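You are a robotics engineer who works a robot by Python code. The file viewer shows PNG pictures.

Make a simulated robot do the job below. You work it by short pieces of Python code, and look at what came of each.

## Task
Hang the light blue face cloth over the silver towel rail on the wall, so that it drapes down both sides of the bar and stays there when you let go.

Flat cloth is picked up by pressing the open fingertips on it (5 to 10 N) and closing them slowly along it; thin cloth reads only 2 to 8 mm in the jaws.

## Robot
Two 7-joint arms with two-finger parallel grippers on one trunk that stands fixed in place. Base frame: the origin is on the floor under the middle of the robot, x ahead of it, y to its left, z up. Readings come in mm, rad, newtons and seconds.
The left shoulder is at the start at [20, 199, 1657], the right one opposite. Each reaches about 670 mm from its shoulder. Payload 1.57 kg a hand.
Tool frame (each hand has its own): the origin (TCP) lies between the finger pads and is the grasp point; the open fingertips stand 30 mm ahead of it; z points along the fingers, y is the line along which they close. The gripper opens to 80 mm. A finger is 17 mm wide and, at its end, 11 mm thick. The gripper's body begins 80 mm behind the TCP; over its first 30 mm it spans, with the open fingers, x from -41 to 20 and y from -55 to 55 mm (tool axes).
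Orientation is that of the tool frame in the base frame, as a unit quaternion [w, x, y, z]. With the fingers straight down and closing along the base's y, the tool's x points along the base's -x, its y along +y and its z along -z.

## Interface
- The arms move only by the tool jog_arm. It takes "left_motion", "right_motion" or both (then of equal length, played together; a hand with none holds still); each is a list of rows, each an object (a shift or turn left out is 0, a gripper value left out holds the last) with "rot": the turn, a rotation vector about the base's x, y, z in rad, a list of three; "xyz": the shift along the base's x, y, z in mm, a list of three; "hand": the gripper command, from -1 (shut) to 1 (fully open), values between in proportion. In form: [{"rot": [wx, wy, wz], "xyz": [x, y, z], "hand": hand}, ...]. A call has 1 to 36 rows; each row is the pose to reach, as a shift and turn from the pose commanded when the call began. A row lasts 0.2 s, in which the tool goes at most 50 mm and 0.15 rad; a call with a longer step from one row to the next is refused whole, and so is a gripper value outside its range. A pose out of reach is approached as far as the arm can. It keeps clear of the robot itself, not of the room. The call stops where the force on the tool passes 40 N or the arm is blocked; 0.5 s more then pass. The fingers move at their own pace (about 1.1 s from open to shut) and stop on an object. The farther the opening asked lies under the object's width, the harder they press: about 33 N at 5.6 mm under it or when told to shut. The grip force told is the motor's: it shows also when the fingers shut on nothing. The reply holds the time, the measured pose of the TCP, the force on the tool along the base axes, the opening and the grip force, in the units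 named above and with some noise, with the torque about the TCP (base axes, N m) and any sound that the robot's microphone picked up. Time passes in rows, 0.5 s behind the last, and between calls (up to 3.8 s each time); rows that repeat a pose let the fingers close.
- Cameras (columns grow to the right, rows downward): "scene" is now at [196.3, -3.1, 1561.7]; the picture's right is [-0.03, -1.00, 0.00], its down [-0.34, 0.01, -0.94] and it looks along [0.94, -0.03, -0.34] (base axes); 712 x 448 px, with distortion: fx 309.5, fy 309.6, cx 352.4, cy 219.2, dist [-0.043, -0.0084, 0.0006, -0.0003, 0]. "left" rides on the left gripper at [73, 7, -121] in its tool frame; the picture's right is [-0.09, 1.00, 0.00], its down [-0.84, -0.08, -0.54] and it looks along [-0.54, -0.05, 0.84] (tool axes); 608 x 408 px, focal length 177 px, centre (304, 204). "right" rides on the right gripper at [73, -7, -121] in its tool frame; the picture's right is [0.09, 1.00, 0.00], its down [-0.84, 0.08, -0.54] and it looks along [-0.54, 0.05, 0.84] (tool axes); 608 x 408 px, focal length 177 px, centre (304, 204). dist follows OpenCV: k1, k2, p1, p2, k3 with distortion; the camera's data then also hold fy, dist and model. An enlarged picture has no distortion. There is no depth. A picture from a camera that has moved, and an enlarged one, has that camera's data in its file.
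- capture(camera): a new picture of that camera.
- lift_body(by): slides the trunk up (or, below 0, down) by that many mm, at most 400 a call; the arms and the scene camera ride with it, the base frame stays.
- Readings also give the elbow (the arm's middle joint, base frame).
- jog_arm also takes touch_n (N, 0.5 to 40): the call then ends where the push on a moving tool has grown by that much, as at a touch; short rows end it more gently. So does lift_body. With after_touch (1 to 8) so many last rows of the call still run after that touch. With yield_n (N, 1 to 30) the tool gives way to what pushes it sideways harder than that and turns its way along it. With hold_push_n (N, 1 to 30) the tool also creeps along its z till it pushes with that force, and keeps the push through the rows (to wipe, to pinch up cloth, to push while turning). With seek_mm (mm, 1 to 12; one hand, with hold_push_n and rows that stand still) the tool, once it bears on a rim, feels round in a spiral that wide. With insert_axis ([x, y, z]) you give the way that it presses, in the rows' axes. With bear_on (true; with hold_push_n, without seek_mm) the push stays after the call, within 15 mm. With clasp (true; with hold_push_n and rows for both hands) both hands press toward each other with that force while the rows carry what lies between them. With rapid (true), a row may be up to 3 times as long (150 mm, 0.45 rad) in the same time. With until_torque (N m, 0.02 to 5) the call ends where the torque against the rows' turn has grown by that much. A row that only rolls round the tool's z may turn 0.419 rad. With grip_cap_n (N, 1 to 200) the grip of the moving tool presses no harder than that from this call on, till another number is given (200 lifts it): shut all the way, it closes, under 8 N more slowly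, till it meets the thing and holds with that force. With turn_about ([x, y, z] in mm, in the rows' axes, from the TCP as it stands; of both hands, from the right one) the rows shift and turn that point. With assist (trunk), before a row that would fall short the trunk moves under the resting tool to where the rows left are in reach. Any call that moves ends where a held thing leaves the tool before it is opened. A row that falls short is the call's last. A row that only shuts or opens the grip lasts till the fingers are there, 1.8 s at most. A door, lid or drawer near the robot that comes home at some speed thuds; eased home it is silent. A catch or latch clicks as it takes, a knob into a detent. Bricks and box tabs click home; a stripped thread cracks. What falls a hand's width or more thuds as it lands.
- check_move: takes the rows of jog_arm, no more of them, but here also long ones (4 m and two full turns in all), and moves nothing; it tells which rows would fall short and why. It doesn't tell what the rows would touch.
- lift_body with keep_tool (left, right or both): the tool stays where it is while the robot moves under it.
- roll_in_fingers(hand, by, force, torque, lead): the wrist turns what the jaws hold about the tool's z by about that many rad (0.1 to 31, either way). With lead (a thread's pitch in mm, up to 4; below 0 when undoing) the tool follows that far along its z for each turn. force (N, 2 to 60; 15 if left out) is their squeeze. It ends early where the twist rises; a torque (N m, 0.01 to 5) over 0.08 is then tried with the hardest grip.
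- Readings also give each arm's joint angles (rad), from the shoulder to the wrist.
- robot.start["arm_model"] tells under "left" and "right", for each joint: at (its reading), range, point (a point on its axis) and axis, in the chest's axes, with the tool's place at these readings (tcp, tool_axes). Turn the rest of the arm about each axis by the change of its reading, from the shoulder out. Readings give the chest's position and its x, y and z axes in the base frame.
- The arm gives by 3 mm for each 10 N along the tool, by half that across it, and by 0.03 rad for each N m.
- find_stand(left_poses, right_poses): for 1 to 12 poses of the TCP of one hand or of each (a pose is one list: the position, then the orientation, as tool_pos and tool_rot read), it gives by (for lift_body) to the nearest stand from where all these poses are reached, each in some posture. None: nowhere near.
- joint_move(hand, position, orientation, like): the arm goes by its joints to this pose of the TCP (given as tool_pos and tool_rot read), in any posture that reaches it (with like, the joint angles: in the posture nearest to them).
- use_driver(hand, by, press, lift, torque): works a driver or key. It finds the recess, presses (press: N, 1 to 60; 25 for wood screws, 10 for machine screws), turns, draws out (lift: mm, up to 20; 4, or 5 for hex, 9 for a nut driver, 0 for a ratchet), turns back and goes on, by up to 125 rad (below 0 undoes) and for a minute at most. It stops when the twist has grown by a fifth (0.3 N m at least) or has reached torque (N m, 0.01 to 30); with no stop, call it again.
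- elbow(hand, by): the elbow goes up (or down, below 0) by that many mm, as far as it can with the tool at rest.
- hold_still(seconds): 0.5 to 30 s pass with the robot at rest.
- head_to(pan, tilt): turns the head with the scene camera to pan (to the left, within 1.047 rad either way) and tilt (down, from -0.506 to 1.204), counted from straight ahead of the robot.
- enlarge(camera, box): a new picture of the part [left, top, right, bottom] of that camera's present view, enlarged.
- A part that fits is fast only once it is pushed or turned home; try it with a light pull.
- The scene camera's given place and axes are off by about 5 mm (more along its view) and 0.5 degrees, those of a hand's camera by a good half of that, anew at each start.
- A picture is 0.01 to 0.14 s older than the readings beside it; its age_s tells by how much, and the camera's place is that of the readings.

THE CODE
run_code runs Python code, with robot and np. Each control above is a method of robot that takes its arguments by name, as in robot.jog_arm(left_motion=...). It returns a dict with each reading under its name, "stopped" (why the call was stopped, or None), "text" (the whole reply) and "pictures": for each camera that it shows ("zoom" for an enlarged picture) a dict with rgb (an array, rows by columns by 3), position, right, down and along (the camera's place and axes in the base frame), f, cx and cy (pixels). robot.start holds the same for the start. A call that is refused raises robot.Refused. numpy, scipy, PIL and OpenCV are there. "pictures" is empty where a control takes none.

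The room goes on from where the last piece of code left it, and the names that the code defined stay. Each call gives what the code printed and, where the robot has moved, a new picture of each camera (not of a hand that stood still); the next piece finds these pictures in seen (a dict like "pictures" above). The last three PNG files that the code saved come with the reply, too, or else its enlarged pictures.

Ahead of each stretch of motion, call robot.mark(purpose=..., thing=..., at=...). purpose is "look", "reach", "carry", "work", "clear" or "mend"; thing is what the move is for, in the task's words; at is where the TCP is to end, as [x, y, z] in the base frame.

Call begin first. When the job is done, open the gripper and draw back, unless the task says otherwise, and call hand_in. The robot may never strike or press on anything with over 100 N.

Request:
begin()

```text
The code runs in /workdir/runs/start0.
t: 0.0
left_tool_pos: [241.3, -19.4, 1373.0]
left_tool_rot: [0.0, 0.0, 1.0, 0.0]
left_wrist_force: [0.3, 0.3, 0.3]
left_torque: [0.0, -0.02, 0.03]
left_width: 80.1
left_finger_force: 0.0
left_joint angles: [0.841, 0.045, -1.187, 1.85, 0.89, -2.011, 1.499]
left_elbow: [205.5, 186.6, 1505.5]
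right_tool_pos: [289.9, -318.7, 1361.3]
right_tool_rot: [0.0, -0.001, 1.0, -0.001]
right_wrist_force: [-1.0, -0.4, 0.1]
right_torque: [-0.01, 0.01, -0.04]
right_width: 80.1
right_finger_force: 0.1
right_joint angles: [0.394, 1.119, -0.482, 1.922, 1.162, -1.669, 0.524]
right_elbow: [87.7, -409.1, 1559.6]
trunk travel left (down, up): [-1032.0, 208.0]
chest position: [0.8, 0.2, 1656.3]
chest axes: [[1.0, 0.0004, 0.0], [-0.0004, 1.0, 0.0], [0.0, 0.0, 1.0]]
head pan, tilt: [-0.033, 0.351]
at 0 s; pictures: scene, right, left
```

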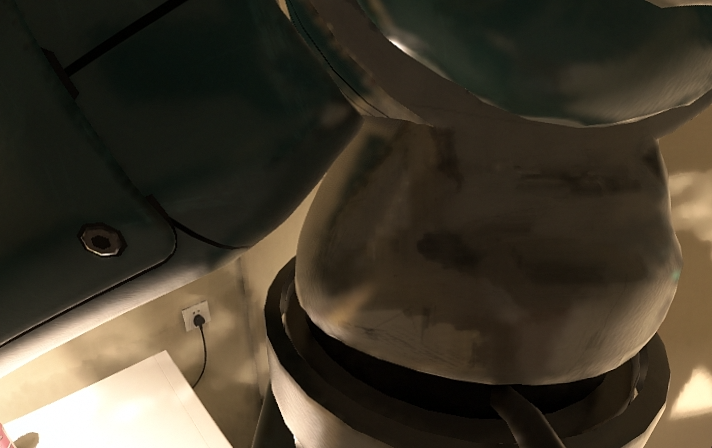

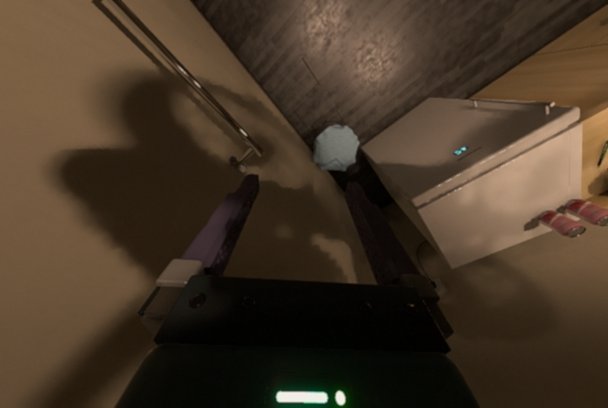

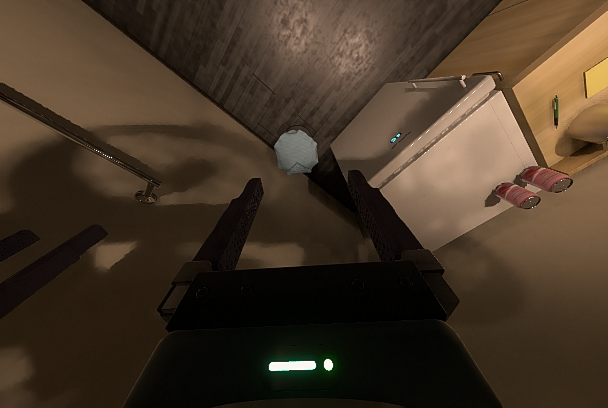

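```python
from PIL import Image
import json
print(robot.start.keys())
for k,v in robot.start['pictures'].items():
    print(k,{a:b for a,b in v.items() if a!='rgb'})
print(robot.start['arm_model'])
def save(p,name):
    Image.fromarray(np.asarray(p['rgb']).astype(np.uint8)).save(name)
z1=robot.enlarge(camera='left',box=[246,110,346,190])['pictures']['zoom'];save(z1,'z1.png')
z2=robot.enlarge(camera='right',box=[286,110,386,190])['pictures']['zoom'];save(z2,'z2.png')
z3=robot.enlarge(camera='right',box=[80,0,300,190])['pictures']['zoom'];save(z3,'z3.png')
for z in (z1,z2,z3): print({a:b for a,b in z.items() if a!='rgb'}, z['rgb'].shape)
```

```text
dict_keys(['stopped', 'text', 't', 'left_tool_pos', 'left_tool_rot', 'left_wrist_force', 'left_torque', 'left_width', 'left_finger_force', 'left_joint angles', 'left_elbow', 'right_tool_pos', 'right_tool_rot', 'right_wrist_force', 'right_torque', 'right_width', 'right_finger_force', 'right_joint angles', 'right_elbow', 'trunk travel left (down, up)', 'chest position', 'chest axes', 'head pan, tilt', 'pictures', 'arm_model'])
scene {'position': array([ 196.3,   -3.1, 1561.7]), 'right': array([-0.0328, -0.9995,  0.    ]), 'down': array([-0.3427,  0.0113, -0.9394]), 'along': array([ 0.9389, -0.0308, -0.3429]), 'f': 309.5, 'cx': 352.4, 'cy': 219.2, 'fy': 309.6, 'dist': array([-0.043 , -0.0084,  0.0006, -0.0003,  0.    ]), 'model': 'radial', 'age_s': 0.049}
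right {'position': array([ 214.9, -325.4, 1482.1]), 'right': array([-0.0943,  0.9955, -0.002 ]), 'down': array([0.8364, 0.0804, 0.5422]), 'along': array([ 0.54  ,  0.0494, -0.8402]), 'f': 177.4, 'cx': 304.0, 'cy': 204.0, 'age_s': 0.046}
left {'position': array([ 167. ,  -12.8, 1494.7]), 'right': array([ 9.110e-02,  9.958e-01, -6.000e-04]), 'down': array([ 0.837 , -0.0763,  0.5418]), 'along': array([ 0.5395, -0.0499, -0.8405]), 'f': 177.4, 'cx': 304.0, 'cy': 204.0, 'age_s': 0.022}
{'left': {'at': [0.84212, 0.0459, -1.18665, 1.8504, 0.88994, -2.0101, 1.49959], 'range': [[-1.15192, 2.96706], [-0.40143, 2.56563], [-2.56563, 2.56563], [0.03491, 2.51327], [-2.86234, 2.86234], [-2.00713, 2.00713], [-3.00197, 3.00197]], 'point': [[20.0, 137.8, 0.0], [20.0, 198.9, 0.0], [73.5, 202.2, -47.7], [205.6, 185.6, -152.5], [231.0, 116.3, -137.4], [240.7, -19.2, -73.6], [240.7, -19.2, -128.6]], 'axis': [[0.0, -1.0, 0.0], [0.6659, 0.0, 0.746], [-0.7453, -0.0458, 0.6652], [-0.6045, -0.3744, -0.7031], [-0.0647, 0.9028, -0.4251], [-0.9975, -0.0714, 0.0003], [0.0003, -0.0002, 1.0]], 'slides': [False, False, False, False, False, False, False], 'tcp': [240.7, -19.2, -283.6], 'tool_axes': [[-1.0, -0.0002, 0.0003], [-0.0002, 1.0, 0.0002], [-0.0003, 0.0002, -1.0]]}, 'right': {'at': [0.3941, 1.11823, -0.48101, 1.92213, 1.16291, -1.66941, 0.52447], 'range': [[-1.15192, 2.96706], [-0.40143, 2.56563], [-2.56563, 2.56563], [0.03491, 2.51327], [-2.86234, 2.86234], [-2.00713, 2.00713], [-3.00197, 3.00197]], 'point': [[20.0, -137.8, 0.0], [20.0, -198.9, 0.0], [32.0, -263.5, -29.0], [85.8, -408.8, -97.7], [159.6, -393.8, -101.1], [288.8, -318.8, -86.4], [288.8, -318.8, -141.4]], 'axis': [[0.0, -1.0, 0.0], [-0.9233, 0.0, -0.384], [0.1679, -0.8993, -0.4037], [0.121, -0.3876, 0.9138], [0.8608, 0.4995, 0.0979],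 [0.5018, -0.865, 0.0008], [0.0, -0.0009, -1.0]], 'slides': [False, False, False, False, False, False, False], 'tcp': [288.8, -319.0, -296.4], 'tool_axes': [[-1.0, -0.0012, 0.0001], [-0.0012, 1.0, -0.0009], [0.0, -0.0009, -1.0]]}}
{'position': array([ 167. ,  -12.8, 1494.7]), 'right': array([ 9.110e-02,  9.958e-01, -6.000e-04]), 'down': array([ 0.837 , -0.0763,  0.5418]), 'along': array([ 0.5395, -0.0499, -0.8405]), 'f': 905.0, 'cx': 344.8, 'cy': 479.4, 'age_s': 0.022} (408, 608, 3)
{'position': array([ 214.9, -325.4, 1482.1]), 'right': array([-0.0943,  0.9955, -0.002 ]), 'down': array([0.8364, 0.0804, 0.5422]), 'along': array([ 0.54  ,  0.0494, -0.8402]), 'f': 905.0, 'cx': 140.8, 'cy': 479.4, 'age_s': 0.046} (408, 608, 3)
{'position': array([ 214.9, -325.4, 1482.1]), 'right': array([-0.0943,  0.9955, -0.002 ]), 'down': array([0.8364, 0.0804, 0.5422]), 'along': array([ 0.54  ,  0.0494, -0.8402]), 'f': 381.0, 'cx': 548.8, 'cy': 438.1, 'age_s': 0.046} (408, 608, 3)
at 0 s; pictures: z1.png, z2.png, z3.png
```

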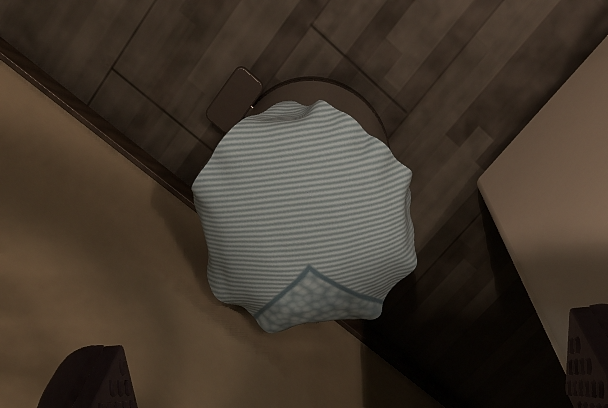

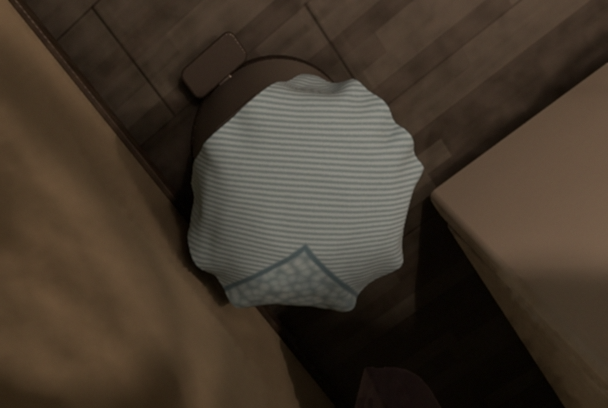

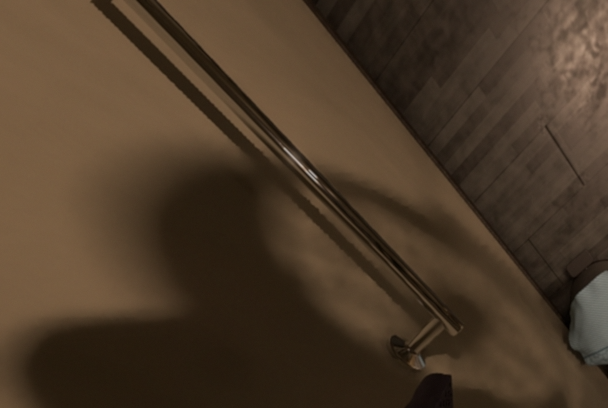

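```python
import cv2
def ray(p,u,v):
    if 'dist' in p and p['dist'] is not None:
        K=np.array([[p['f'],0,p['cx']],[0,p.get('fy',p['f']),p['cy']],[0,0,1]])
        x,y=cv2.undistortPoints(np.array([[[u,v]]],float),K,np.array(p['dist']))[0,0]
    else:
        x=(u-p['cx'])/p['f'];y=(v-p['cy'])/p['f']
    d=np.array(p['along'])+x*np.array(p['right'])+y*np.array(p['down'])
    return np.array(p['position'],float),d/np.linalg.norm(d)
def tri(*obs):
    A=np.zeros((3,3));b=np.zeros(3);rs=[]
    for p,u,v in obs:
        o,d=ray(p,u,v);M=np.eye(3)-np.outer(d,d);A+=M;b+=M@o;rs.append((o,M))
    X=np.linalg.solve(A,b)
    return X,[float(np.linalg.norm(M@(X-o))) for o,M in rs]
def onz(p,u,v,z):
    o,d=ray(p,u,v);return o+d*(z-o[2])/d[2]
def proj(p,X):
    r=np.array(X,float)-p['position'];x=r@p['right']/(r@p['along']);y=r@p['down']/(r@p['along'])
    if 'dist' in p and p['dist'] is not None:
        k1,k2,p1,p2,k3=p['dist'];r2=x*x+y*y;s=1+k1*r2+k2*r2*r2
        x,y=x*s+2*p1*x*y+p2*(r2+2*x*x),y*s+p1*(r2+2*y*y)+2*p2*x*y
    return np.array([p['cx']+p['f']*x,p['cy']+p.get('fy',p['f'])*y])
np.set_printoptions(precision=3,suppress=True)
print('fold tip',tri((z1,309,265),(z2,304,245)))
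print('fridge foot',tri((z1,478,181),(z2,431,196)))
print('pedal',tri((z1,243,66),(z2,231,32)))
L0=robot.start['pictures']['left'];R0=robot.start['pictures']['right']
print('rail end',tri((L0,160,183),(R0,261,154)))
print('fridge top back corner',tri((L0,381,190),(R0,415,209)))
print('fridge top 2',tri((L0,500,88),(R0,581,122)))
for uv in [(0,50),(190,205),(350,330)]: print('wall foot L',onz(z1,*uv,0))
for uv in [(85,0),(272,146)]: print('wall foot L0',onz(L0,*uv,0))
for uv in [(192,0),(312,146)]: print('wall foot R0',onz(R0,*uv,0))
z4=robot.enlarge(camera='left',box=[0,60,200,230])['pictures']['zoom'];save(z4,'z4.png')
z5=robot.enlarge(camera='left',box=[100,150,200,220])['pictures']['zoom'];save(z5,'z5.png')
z6=robot.enlarge(camera='right',box=[190,115,290,185])['pictures']['zoom'];save(z6,'z6.png')
```

```text
fold tip (array([554.278, -93.891, 389.059]), [1.9009775853608124, 1.9009775853610522])
fridge foot (array([562.532, 160.213,  51.147]), [3.2186759161044587, 3.2186759161044405])
pedal (array([ 366.222, -183.315,   32.833]), [1.8098486065039567, 1.8098486065039123])
rail end (array([ 346.038, -415.298, 1067.147]), [5.367874193550188, 5.367874193550296])
fridge top back corner (array([718.165, 383.266, 602.823]), [28.899479395906468, 28.89947939590646])
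fridge top 2 (array([217.86 , 582.825, 847.731]), [0.6210614853798195, 0.6210614853798354])
wall foot L [ 313.639 -548.234    0.   ]
wall foot L [ 568.893 -306.03     0.   ]
wall foot L [812.892 -63.562   0.   ]
wall foot L0 [ -380.143 -1230.257     0.   ]
wall foot L0 [ 533.377 -313.317    0.   ]
wall foot R0 [ -152.248 -1005.985     0.   ]
wall foot R0 [ 596.933 -226.347    0.   ]
at 0 s; pictures: z4.png, z5.png, z6.png
```

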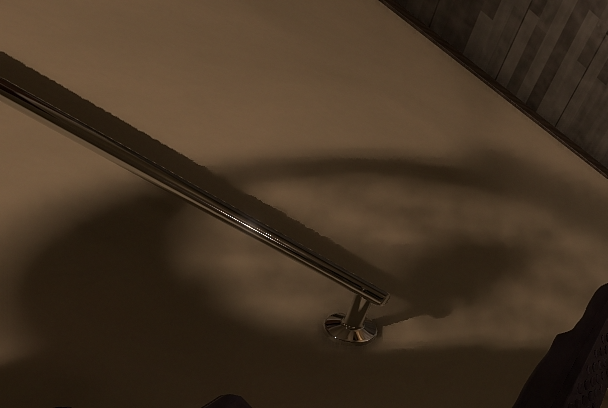

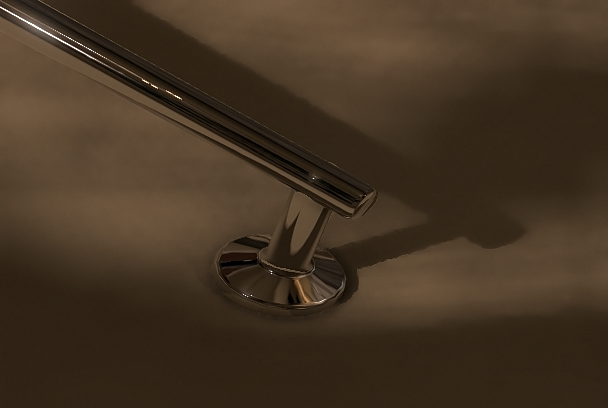

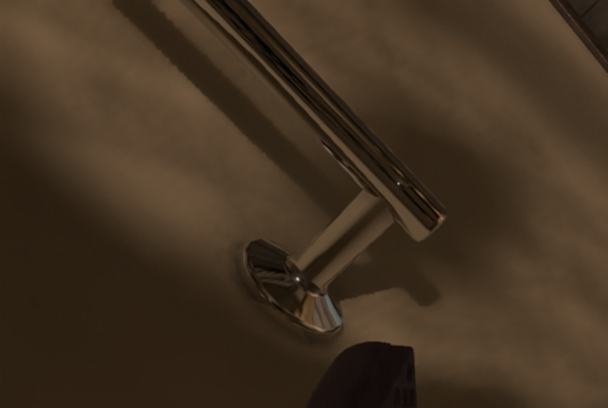

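```python
E,e=tri((z5,364,205),(z6,431,228));print('end',E,e)
F,e=tri((z5,281,274),(z6,292,288));print('flange',F,e)
J,e=tri((z5,316,178),(z6,394,187));print('joint',J,e)
# rail line from planes
def plane(p,a,b):
    o,d1=ray(p,*a);_,d2=ray(p,*b);n=np.cross(d1,d2);n/=np.linalg.norm(n);return n,n@o
n1,c1=plane(z4,(0,89),(384,299));n2,c2=plane(z3,(145,0),(456,330))
d=np.cross(n1,n2);d/=np.linalg.norm(d);print('dir',d)
for x in (0,100,200,300,350):
    print(np.linalg.solve(np.array([n1,n2,[1,0,0]]),[c1,c2,x]))
print(onz(z4,0,89,E[2]),onz(z3,145,0,E[2]))
print('cloth outline at z=380')
for uv in [(193,188),(208,280),(270,333),(380,315),(416,262),(411,172),(322,100),(280,102),(250,116),(252,316),(383,302),(309,265)]:
    print(uv,onz(z1,*uv,380))
for uv in [(192,165),(189,255),(230,305),(355,308),(402,262),(423,167),(355,80),(280,82),(225,289),(357,294),(304,245)]:
    print(uv,onz(z2,*uv,380))
z7=robot.enlarge(camera='left',box=[320,50,608,260])['pictures']['zoom'];save(z7,'z7.png')
z8=robot.enlarge(camera='right',box=[320,70,608,280])['pictures']['zoom'];save(z8,'z8.png')
```

```text
end [ 347.193 -412.234 1072.557] [2.70309397432893, 2.703093974328924]
flange [ 377.576 -469.596 1073.706] [2.3700645978488564, 2.3700645978488946]
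joint [ 332.16  -425.962 1073.066] [2.7254356870287544, 2.7254356870287593]
dir [ 0.723  0.691 -0.026]
[   0.    -754.029 1073.754]
[ 100.    -658.495 1070.158]
[ 200.    -562.961 1066.562]
[ 300.    -467.428 1062.966]
[ 350.    -419.661 1061.168]
[ 123.245 -631.879 1072.557] [ 124.725 -633.108 1072.557]
cloth outline at z=380
(193, 188) [ 446.775 -224.088  380.   ]
(208, 280) [ 563.402 -226.05   380.   ]
(270, 333) [ 643.305 -156.761  380.   ]
(380, 315) [631.184  -9.604 380.   ]
(416, 262) [563.872  40.911 380.   ]
(411, 172) [451.895  40.356 380.   ]
(322, 100) [361.528 -57.697 380.   ]
(280, 102) [ 359.266 -106.232  380.   ]
(250, 116) [ 371.253 -142.996  380.   ]
(252, 316) [ 617.313 -177.029  380.   ]
(383, 302) [613.566  -4.453 380.   ]
(309, 265) [555.436 -94.738 380.   ]
(192, 165) [ 476.42  -242.059  380.   ]
(189, 255) [ 585.287 -232.139  380.   ]
(230, 305) [ 645.91  -171.406  380.   ]
(355, 308) [634.627 -10.209 380.   ]
(402, 262) [568.86   34.852 380.   ]
(423, 167) [452.771  30.607 380.   ]
(355, 80) [366.501 -70.747 380.   ]
(280, 82) [ 376.567 -154.541  380.   ]
(225, 289) [ 625.113 -180.943  380.   ]
(357, 294) [615.702 -11.881 380.   ]
(304, 245) [559.084 -91.614 380.   ]
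at 0 s; pictures: z7.png, z8.png
```

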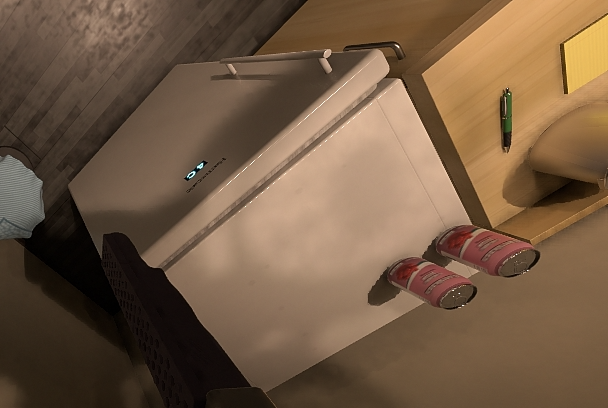

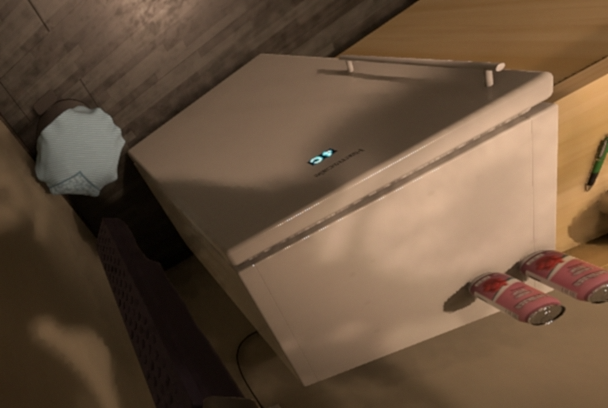

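```python
from scipy.spatial.transform import Rotation as Rot, Slerp
def q2R(q): return Rot.from_quat([q[1],q[2],q[3],q[0]])
def R2q(R):
    x,y,z,w=R.as_quat();return [float(w),float(x),float(y),float(z)]
def frame(z,y):
    z=np.array(z,float);z/=np.linalg.norm(z);y=np.array(y,float);y-=z*(y@z);y/=np.linalg.norm(y)
    return Rot.from_matrix(np.c_[np.cross(y,z),y,z])
last=robot.start
def pose(h): return np.array(last[h+'_tool_pos'],float),q2R(last[h+'_tool_rot'])
def ease(n):
    t=np.arange(1,n+1)/n;return 0.5*t+0.5*(3*t*t-2*t**3)
def rows_to(h,P,R=None,n=None,hand=None,step=40,rstep=0.12):
    p0,R0_=pose(h);d=np.array(P,float)-p0
    w=np.zeros(3) if R is None else (R*R0_.inv()).as_rotvec()
    if n is None: n=int(max(2,np.ceil(1.25*np.linalg.norm(d)/step),np.ceil(1.25*np.linalg.norm(w)/rstep)))
    out=[]
    for s in ease(n):
        r={'xyz':(d*s).tolist(),'rot':(w*s).tolist()}
        if hand is not None: r['hand']=hand
        out.append(r)
    return out
def show(r):
    global last
    last=r;print(r['text'])
DOWN=q2R([0,0,1,0])
RL=Rot.from_rotvec([0,0,-0.55])*DOWN
lr=rows_to('left',[200,200,1300],RL,n=9)
rr=rows_to('right',[370,-190,1361],DOWN,n=9)
print(robot.check_move(left_motion=lr,right_motion=rr)['text'])
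for P in ([390,-110,410],[440,-100,410],[420,-170,410]):
    print(P,robot.find_stand(right_poses=[P+[0,0,1,0]])['text'])
```

```text
every row is in reach
[390, -110, 410] by: None
[440, -100, 410] by: None
[420, -170, 410] by: None
at 0 s; pictures: scene
```

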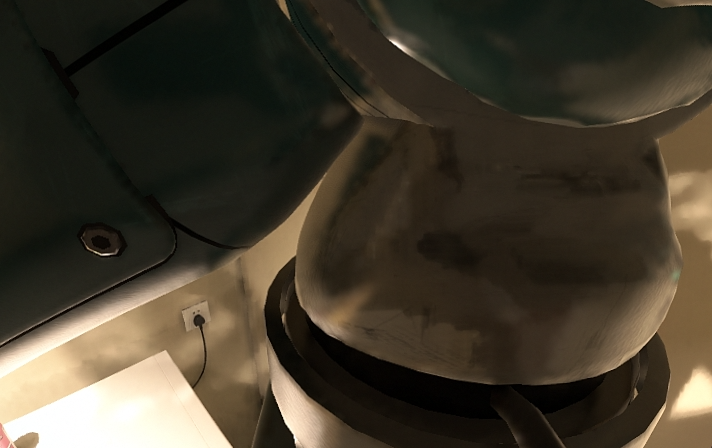

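```python
from scipy.optimize import least_squares
AM=robot.start['arm_model']
def fk(h,q):
    m=AM[h];R=np.eye(3);t=np.zeros(3);pts=[]
    for i in range(7):
        a=np.array(m['axis'][i]);a/=np.linalg.norm(a);p=np.array(m['point'][i])
        pts.append(R@p+t)
        Ri=Rot.from_rotvec(a*(q[i]-m['at'][i])).as_matrix()
        t=t+R@(p-Ri@p);R=R@Ri
    return R@np.array(m['tcp'])+t,R@np.array(m['tool_axes']).T,np.array(pts)
def ik(h,P,R,cz,q0):
    lo,hi=np.array(AM[h]['range']).T;Pc=np.array(P,float)-[0.8,0.2,cz];Rm=R.as_matrix();q0=np.clip(q0,lo+1e-3,hi-1e-3)
    def f(q):
        p,Rq,_=fk(h,q)
        return np.r_[p-Pc,200*Rot.from_matrix(Rq@Rm.T).as_rotvec(),0.5*(q-q0)]
    s=least_squares(f,q0,bounds=(lo,hi));return s.x,np.linalg.norm(s.fun[:6]),fk(h,s.x)[2]+[0.8,0.2,cz]
qR=np.array(last['right_joint angles'])
for P in ([390,-110,410],[440,-100,410]):
    for cz in (650,750,850):
        q,e,pts=ik('right',P,DOWN,cz,qR);print(P,cz,q,round(e,1),pts[3])
for lean in (0.3,0.5,0.7):
    R=Rot.from_rotvec([0,-lean,0])*DOWN
    for P in ([400,-110,410],[545,-95,410]):
        print(lean,P,robot.find_stand(right_poses=[P+R2q(R)])['text'])
        for cz in (650,750,850):
            q,e,pts=ik('right',P,R,cz,qR);print('   ',cz,q,round(e,1),pts[3])
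print(robot.find_stand(right_poses=[[390,-110,900,0,0,1,0]])['text'])
```

```text
[390, -110, 410] 650 [ 1.032  0.282 -0.827  1.438  0.923 -1.99   0.813] 0.0 [ 231.776 -246.8    544.602]
[390, -110, 410] 750 [ 0.852  0.255 -0.885  1.272  0.769 -1.716  0.705] 0.0 [ 209.793 -239.554  606.662]
[390, -110, 410] 850 [ 0.781  0.108 -0.929  0.804  0.677 -1.339  0.538] 0.0 [ 201.079 -203.64   690.599]
[440, -100, 410] 650 [ 1.193  0.119 -0.855  0.968  0.86  -1.841  0.607] 0.0 [ 250.131 -207.619  577.467]
[440, -100, 410] 750 [ 1.055  0.042 -0.896  0.706  0.765 -1.539  0.494] 0.0 [ 237.62  -188.397  645.999]
[440, -100, 410] 850 [ 0.986 -0.117 -0.897  0.227  0.726 -1.092  0.324] 18.7 [ 225.941 -150.428  733.723]
0.3 [400, -110, 410] by: -800.0
    650 [ 0.896  0.377 -0.83   1.773  0.709 -1.882  0.9  ] 0.0 [ 211.157 -268.84   520.471]
    750 [ 0.687  0.36  -0.886  1.605  0.522 -1.587  0.828] 0.0 [ 180.177 -264.002  581.869]
    850 [ 0.578  0.254 -0.928  1.221  0.4   -1.218  0.753] 0.0 [ 163.463 -238.556  660.284]
0.3 [545, -95, 410] by: None
    650 [ 1.408 -0.137 -0.866  0.228  0.733 -1.247  0.323] 8.8 [ 254.772 -146.36   628.761]
    750 [ 1.181 -0.131 -0.801  0.227  0.594 -0.996  0.338] 23.3 [ 244.904 -148.794  677.75 ]
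    850 [ 1.03  -0.081 -1.406  0.227  1.063 -0.672  0.45 ] 55.8 [ 225.742 -153.683  732.074]
0.5 [400, -110, 410] by: -800.0
    650 [ 0.775  0.429 -0.839  1.975  0.504 -1.81   0.942] 0.0 [ 191.239 -280.416  500.981]
    750 [ 0.549  0.409 -0.887  1.776  0.294 -1.486  0.895] 0.0 [ 153.617 -275.259  564.442]
    850 [ 0.433  0.301 -0.913  1.38   0.144 -1.103  0.876] 0.0 [ 133.788 -249.951  643.747]
0.5 [545, -95, 410] by: None
    650 [ 1.176  0.085 -0.891  0.867  0.575 -1.326  0.586] 0.0 [ 248.766 -198.621  572.767]
    750 [ 1.137 -0.115 -0.949  0.284  0.599 -0.865  0.458] 0.1 [ 240.644 -150.004  664.966]
    850 [ 0.939 -0.106 -0.994  0.227  0.523 -0.554  0.529] 37.8 [ 219.395 -151.621  722.419]
0.7 [400, -110, 410] by: -800.0
    650 [ 0.635  0.465 -0.859  2.118  0.249 -1.71   0.96 ] 0.0 [ 166.785 -288.301  480.904]
    750 [ 0.402  0.435 -0.89   1.871  0.027 -1.35   0.957] 0.0 [ 124.345 -281.044  548.925]
    850 [ 0.296  0.31  -0.891  1.435 -0.159 -0.952  1.015] 0.0 [ 104.858 -252.273  630.917]
0.7 [545, -95, 410] by: None
    650 [ 1.007  0.188 -0.883  1.192  0.371 -1.271  0.729] 0.0 [ 231.55  -223.548  536.42 ]
    750 [ 0.889  0.088 -0.923  0.852  0.258 -0.914  0.75 ] 0.0 [ 217.291 -198.836  610.987]
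    850 [ 0.87  -0.117 -0.932  0.227  0.158 -0.392  0.791] 25.7 [ 210.663 -149.978  710.316]
by: -500.0
at 0 s; pictures: scene
```

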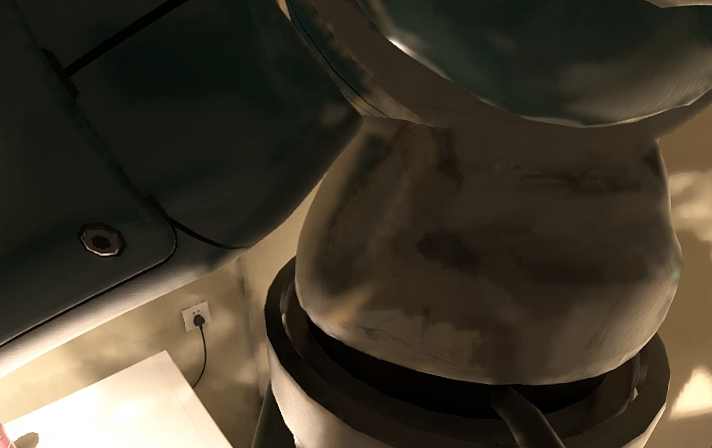

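```python
RP=Rot.from_rotvec([0,-0.3,0])*DOWN
lr=rows_to('left',[200,200,1300],RL,n=9)
rr=rows_to('right',[350,-220,1350],RP,n=9)
print(robot.check_move(left_motion=lr,right_motion=rr)['text'])
robot.mark(purpose='reach',thing='light blue face cloth',at=[350,-220,1350])
show(robot.jog_arm(left_motion=lr,right_motion=rr))
robot.mark(purpose='look',thing='face cloth and towel rail',at=[350,-220,1350])
show(robot.head_to(pan=-0.3,tilt=0.85))
```

```text
every row is in reach
t: 2.2
left_tool_pos: [199.2, 201.7, 1301.2]
left_tool_rot: [0.0, 0.274, 0.962, -0.002]
left_wrist_force: [0.0, -0.8, 0.8]
left_torque: [-0.06, 0.01, -0.02]
left_width: 80.1
left_finger_force: 0.1
left_joint angles: [0.857, 1.105, -1.534, 2.332, 0.915, -1.367, 0.737]
left_elbow: [120.5, 399.2, 1571.6]
right_tool_pos: [348.4, -221.1, 1348.8]
right_tool_rot: [0.148, 0.001, 0.989, 0.0]
right_wrist_force: [-0.1, -0.6, 0.2]
right_torque: [-0.04, 0.01, -0.01]
right_width: 80.1
right_finger_force: 0.1
right_joint angles: [0.483, 0.812, -0.651, 2.03, 0.745, -1.616, 0.77]
right_elbow: [120.1, -362.4, 1508.6]
left joints allow a turn about the tool's z of: [4.014, -2.967]
right joints allow a turn about the tool's z of: [3.316, -4.014]
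trunk travel left (down, up): [-1032.0, 208.0]
chest position: [0.8, -0.5, 1656.0]
chest axes: [[1.0, 0.0, 0.0], [0.0, 1.0, 0.0], [0.0, 0.0, 1.0]]
head pan, tilt: [-0.033, 0.351]
t: 3.6
left_tool_pos: [198.5, 201.6, 1301.8]
left_tool_rot: [0.0, 0.273, 0.962, -0.001]
left_wrist_force: [-1.2, -0.3, -0.9]
left_torque: [0.01, -0.01, -0.01]
left_width: 80.1
left_finger_force: 0.0
left_joint angles: [0.855, 1.103, -1.534, 2.335, 0.911, -1.37, 0.742]
left_elbow: [119.5, 400.3, 1571.5]
right_tool_pos: [348.4, -221.0, 1348.8]
right_tool_rot: [0.148, 0.001, 0.989, 0.0]
right_wrist_force: [1.1, 0.1, 0.7]
right_torque: [0.01, 0.0, -0.02]
right_width: 80.1
right_finger_force: 0.0
right_joint angles: [0.482, 0.812, -0.651, 2.03, 0.745, -1.614, 0.77]
right_elbow: [120.1, -362.4, 1508.6]
trunk travel left (down, up): [-1032.0, 208.0]
chest position: [0.8, -0.5, 1656.0]
chest axes: [[1.0, 0.0, 0.0], [0.0, 1.0, 0.0], [0.0, 0.0, 1.0]]
head pan, tilt: [-0.3, 0.85]
at 4 s; pictures: scene, right, left
```

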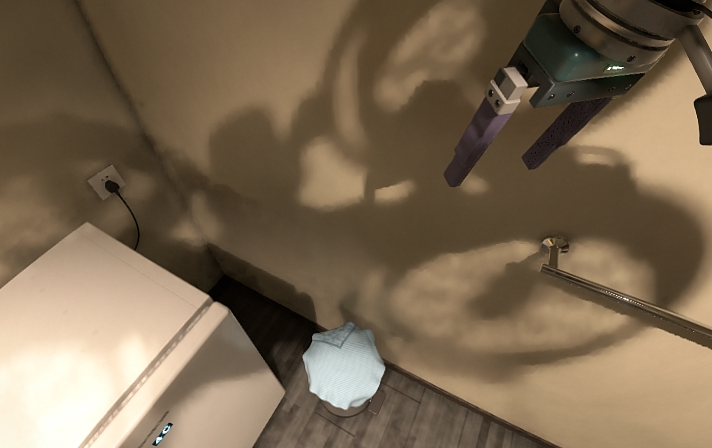

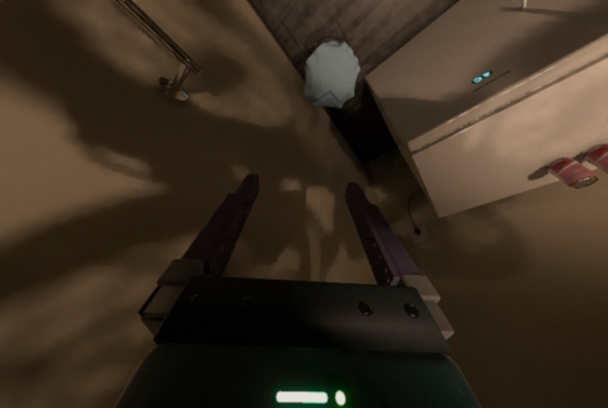

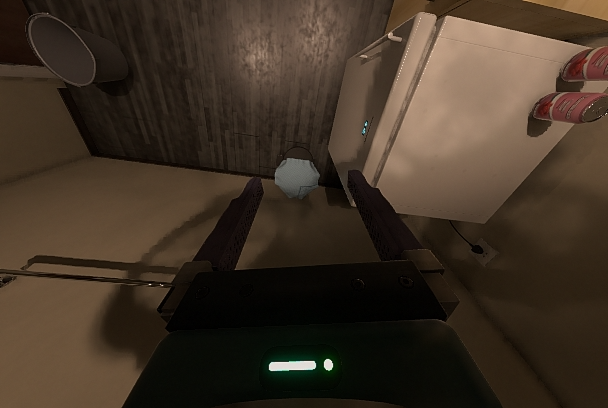

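```python
S1=seen['scene'];L1=seen['left'];R1=seen['right']
a1=robot.enlarge(camera='left',box=[320,0,480,110])['pictures']['zoom'];save(a1,'a1.png')
a2=robot.enlarge(camera='scene',box=[265,315,425,425])['pictures']['zoom'];save(a2,'a2.png')
a3=robot.enlarge(camera='scene',box=[520,225,712,355])['pictures']['zoom'];save(a3,'a3.png')
print('handle top',tri((z7,327,54),(z8,500,67),(L1,401,38)))
print('handle bottom',tri((z7,221,61),(z8,339,57)))
print('door top corner',tri((z7,388,62),(z8,553,80),(L1,432,14)))
print('door top corner near bin',tri((z8,230,256),(S1,228,309)))
```

```text
handle top (array([187.169, 504.508, 800.789]), [8.91696853307921, 8.524084814609107, 15.519381896035094])
handle bottom (array([179.257, 485.468, 470.006]), [0.32135822023574057, 0.3213582202357255])
door top corner (array([196.813, 567.622, 836.902]), [3.566549145156362, 7.4131341771053805, 3.847967366667444])
door top corner near bin (array([552.991, 153.97 , 866.3  ]), [3.6328520914949323, 3.632852091494912])
at 4 s; pictures: a1.png, a2.png, a3.png
```

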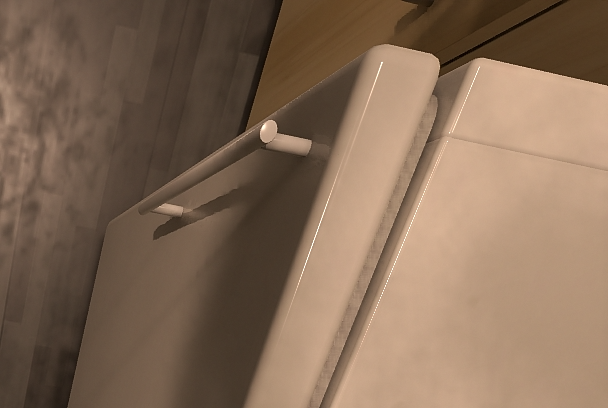

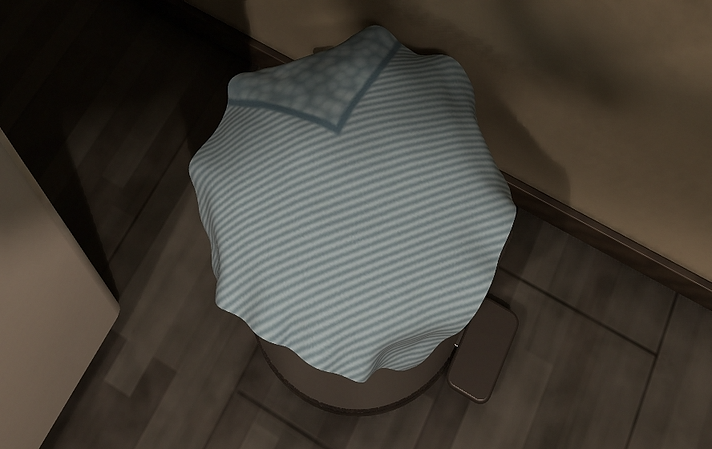

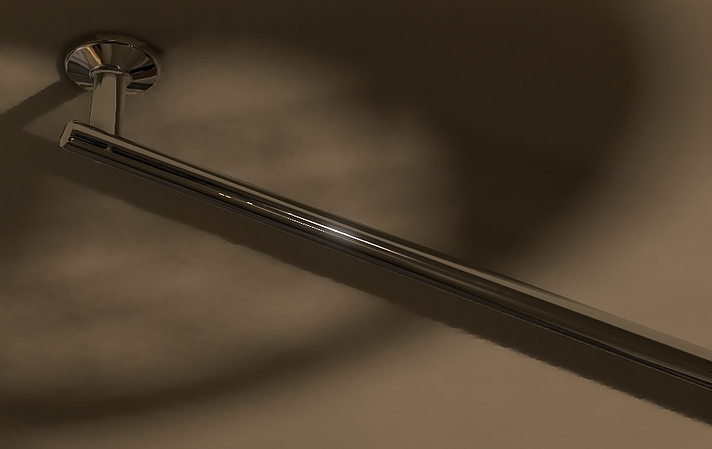

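```python
print('handle top',tri((z7,327,54),(z8,500,67),(a1,268,131)))
print('rail end',tri((z5,364,205),(z6,431,228),(a3,66,134)))
print('flange',tri((z5,281,274),(z6,292,288),(a3,112,65)))
print('fold tip',tri((z1,309,265),(z2,304,245),(a2,339,134)))
robot.mark(purpose='reach',thing='light blue face cloth',at=[350,-220,950])
r=robot.elbow(hand='left',by=-80);print(r['left_elbow'],r['stopped'])
show(robot.lift_body(by=-400))
b1=robot.enlarge(camera='scene',box=[245,250,445,390])['pictures']['zoom'];save(b1,'b1.png')
```

```text
handle top (array([179.896, 484.862, 816.775]), [1.6019522510229405, 0.5761174085100025, 1.0978421185685519])
rail end (array([ 347.457, -412.106, 1073.325]), [3.2138523730109654, 2.215824853564762, 1.0684042918927958])
flange (array([ 378.01 , -469.364, 1074.631]), [3.139718415725899, 1.6283761973307445, 1.563105634224446])
fold tip (array([552.042, -94.373, 390.695]), [0.5182913386828856, 3.543353071858397, 3.2891542433173626])
[52.3, 365.9, 1491.1] None
t: 10.7
left_tool_pos: [199.4, 202.4, 903.0]
left_tool_rot: [0.0, 0.273, 0.962, -0.001]
left_wrist_force: [-0.1, 0.0, -0.2]
left_torque: [-0.03, 0.0, 0.03]
left_width: 80.1
left_finger_force: 0.1
left_joint angles: [0.07, 0.846, -0.602, 2.332, 0.73, -1.761, 0.38]
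left_elbow: [52.1, 366.3, 1089.8]
right_tool_pos: [348.5, -220.5, 950.7]
right_tool_rot: [0.149, 0.0, 0.989, 0.0]
right_wrist_force: [0.4, 0.8, 0.2]
right_torque: [-0.02, 0.01, -0.01]
right_width: 80.1
right_finger_force: 0.0
right_joint angles: [0.482, 0.813, -0.651, 2.032, 0.745, -1.614, 0.77]
right_elbow: [120.9, -363.4, 1108.1]
trunk travel left (down, up): [-632.0, 608.0]
chest position: [0.8, -0.4, 1255.8]
chest axes: [[1.0, 0.0, 0.0], [0.0, 1.0, 0.0], [0.0, 0.0, 1.0]]
head pan, tilt: [-0.3, 0.85]
at 11 s; pictures: scene, right, left, b1.png
```

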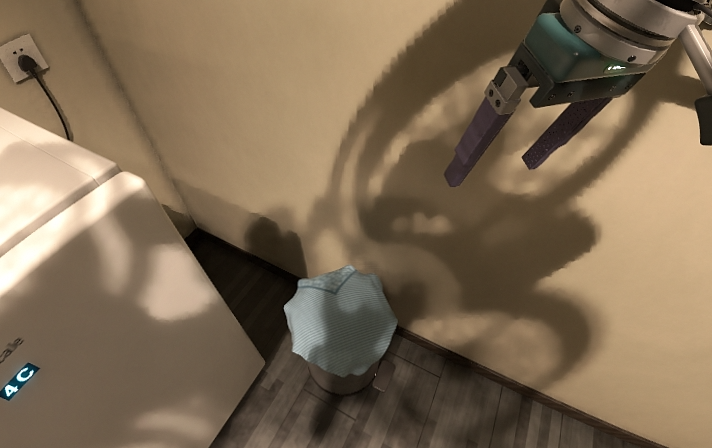

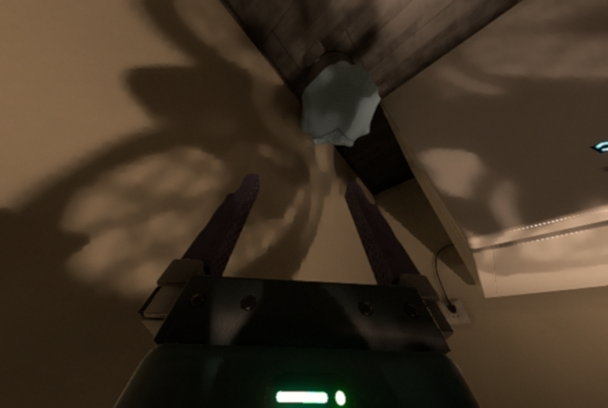

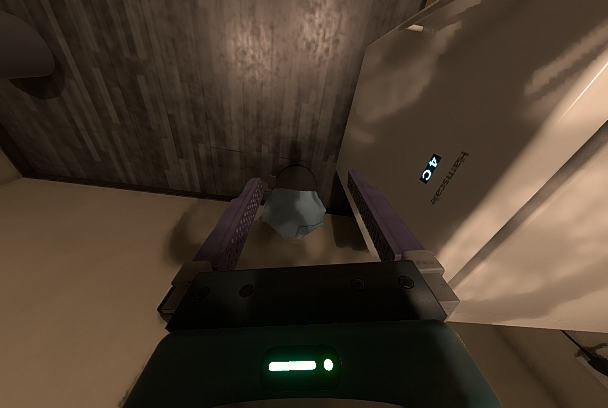

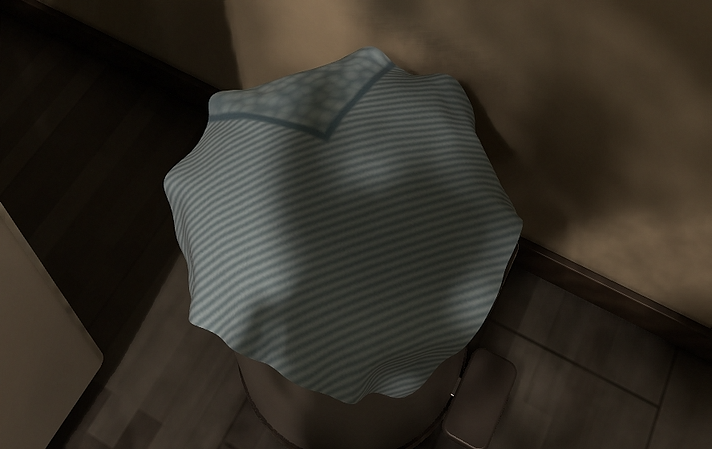

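```python
b2=robot.enlarge(camera='left',box=[236,160,356,245])['pictures']['zoom']
b3=robot.enlarge(camera='right',box=[262,45,422,155])['pictures']['zoom']
robot.mark(purpose='reach',thing='light blue face cloth',at=[350,-220,550])
show(robot.lift_body(by=-400))
def bright(p,name,g=0.6):
    im=np.asarray(p['rgb']).astype(float);im=im/max(1,np.percentile(im,99.5));Image.fromarray((255*np.clip(im,0,1)**g).astype(np.uint8)).save(name)
def zoom_at(cam,X,half,name=None,g=0.8):
    p=robot.capture(camera=cam)['pictures'][cam];H,W=p['rgb'].shape[:2];u,v=proj(p,X)
    hw=half*p['f']/((np.array(X)-p['position'])@p['along']);hw=min(hw,W/2);hh=hw*H/W
    u=np.clip(u,hw,W-hw);v=np.clip(v,hh,H-hh)
    z=robot.enlarge(camera=cam,box=[int(u-hw),int(v-hh),int(u+hw),int(v+hh)])['pictures']['zoom']
    if name: bright(z,name,g)
    return z
c1=zoom_at('scene',[480,-95,350],270,'c1.png')
c2=zoom_at('left',[480,-95,340],250,'c2.png')
c3=zoom_at('right',[470,-110,350],270,'c3.png')
```

```text
t: 16.0
left_tool_pos: [198.6, 200.2, 500.9]
left_tool_rot: [0.0, 0.273, 0.962, -0.001]
left_wrist_force: [-0.2, -0.3, 0.2]
left_torque: [-0.02, 0.01, 0.01]
left_width: 80.1
left_finger_force: 0.0
left_joint angles: [0.072, 0.846, -0.607, 2.334, 0.73, -1.759, 0.386]
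left_elbow: [53.5, 368.7, 690.8]
right_tool_pos: [349.6, -220.2, 549.5]
right_tool_rot: [0.147, 0.0, 0.989, -0.001]
right_wrist_force: [-0.4, 0.4, 0.1]
right_torque: [-0.03, -0.02, -0.03]
right_width: 80.1
right_finger_force: 0.1
right_joint angles: [0.483, 0.812, -0.658, 2.028, 0.745, -1.611, 0.773]
right_elbow: [123.8, -363.4, 711.2]
trunk travel left (down, up): [-232.0, 1008.0]
chest position: [-0.3, -0.2, 856.8]
chest axes: [[1.0, 0.0, 0.0], [0.0, 1.0, 0.0], [0.0, 0.0, 1.0]]
head pan, tilt: [-0.3, 0.85]
at 16 s; pictures: scene, right, left, c1.png, c2.png, c3.png
```

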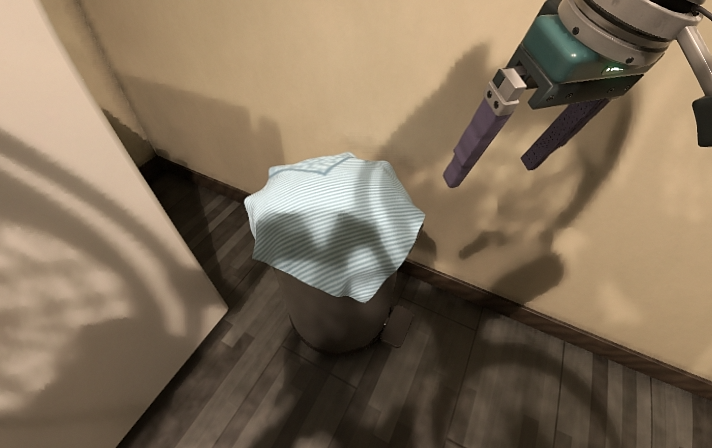

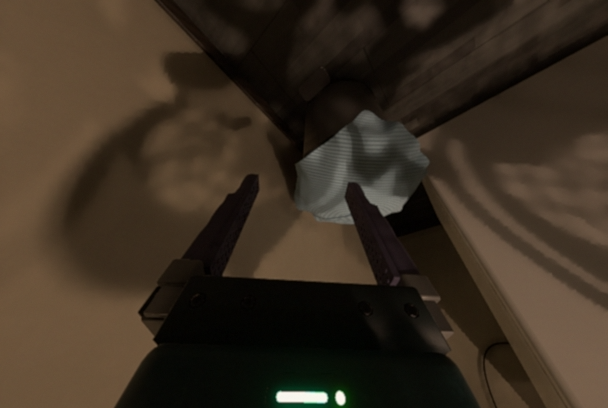

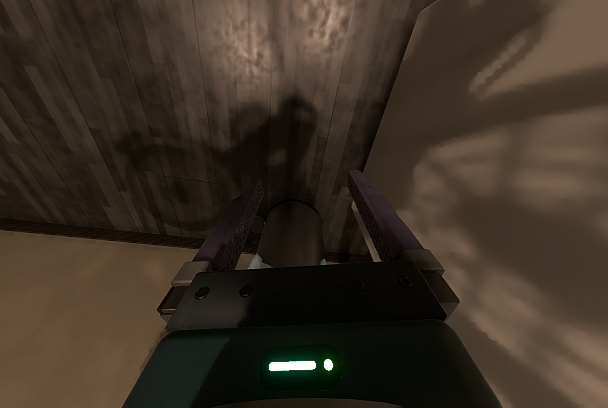

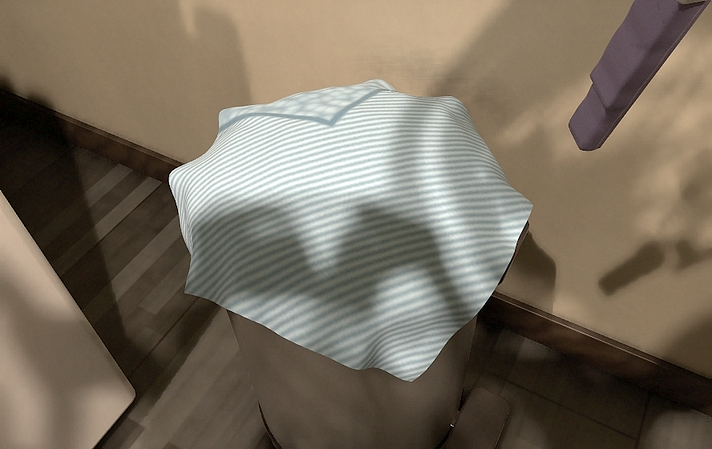

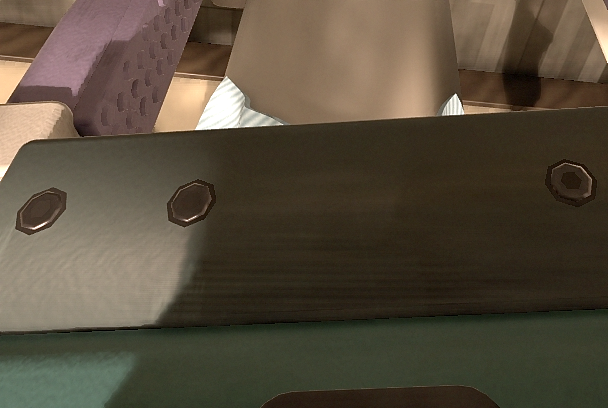

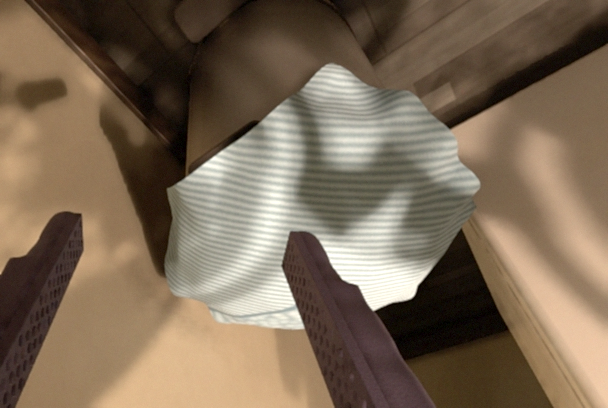

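```python
print('near corner',tri((c1,412,381),(c3,330,64),(b1,410,396)))
print('right ridge',tri((c1,532,207),(c3,168,189),(b1,522,222),(a2,517,209)))
print('left',tri((c1,185,292),(c3,457,135),(b1,190,320),(a2,216,304)))
print('bump',tri((c1,360,369),(b1,354,403),(a2,363,382),(z1,322,100)))
print('fold tip',tri((z1,309,265),(z2,304,245),(a2,339,134),(b1,327,141),(c1,333,126)))
print('flap L',tri((z1,383,302),(z2,357,294),(a2,227,104),(b1,208,120),(c1,219,128)))
print('flap R',tri((z1,252,316),(z2,225,289),(a2,403,44),(b1,393,65),(c1,392,90)))
print('left ridge',tri((z1,416,262),(a2,189,166),(b1,164,183),(c1,169,178)))
for uv in [(256,338),(300,397),(355,416),(420,398),(455,350)]: print('bin foot',onz(a2,*uv,0))
d1=zoom_at('scene',[410,-140,350],130,'d1.png')
d2=zoom_at('right',[410,-150,350],150,'d2.png')
bright(b2,'b2.png',0.7)
```

```text
near corner (array([ 375.083, -107.753,  283.161]), [2.2735677659590654, 1.1510253973225832, 2.567610908160162])
right ridge (array([ 451.656, -229.803,  360.836]), [3.6111334334462994, 5.363610443995916, 0.8491375866731279, 2.851277577201092])
left (array([466.89 ,  43.823, 292.881]), [26.32912226854234, 41.56714047378728, 12.125366138682622, 3.7423899490833543])
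bump (array([366.989, -62.396, 341.828]), [2.0678804183586523, 1.2704960813178425, 1.3608018111066458, 3.381630463380066])
fold tip (array([551.635, -94.653, 391.381]), [0.7615624716925654, 3.736989954232108, 3.0687454293037537, 0.4619302467426743, 0.7373905532507309])
flap L (array([622.799,  -4.472, 352.846]), [1.5426897862983342, 2.6115331838606544, 3.5048137361033596, 1.2952033682745778, 1.8502583751377455])
flap R (array([ 630.89 , -177.554,  349.771]), [4.1594323347796385, 5.141083480243626, 5.607834948768892, 2.152631355825831, 7.007433317256549])
left ridge (array([574.846,  41.929, 350.913]), [0.7023959634198053, 0.2605854160616268, 0.3557315021458546, 0.6397868019348026])
bin foot [495.189  26.505   0.   ]
bin foot [427.344  -5.762   0.   ]
bin foot [393.488 -57.067   0.   ]
bin foot [ 388.545 -127.894    0.   ]
bin foot [ 419.657 -178.421    0.   ]
at 16 s; pictures: d1.png, d2.png, b2.png
```

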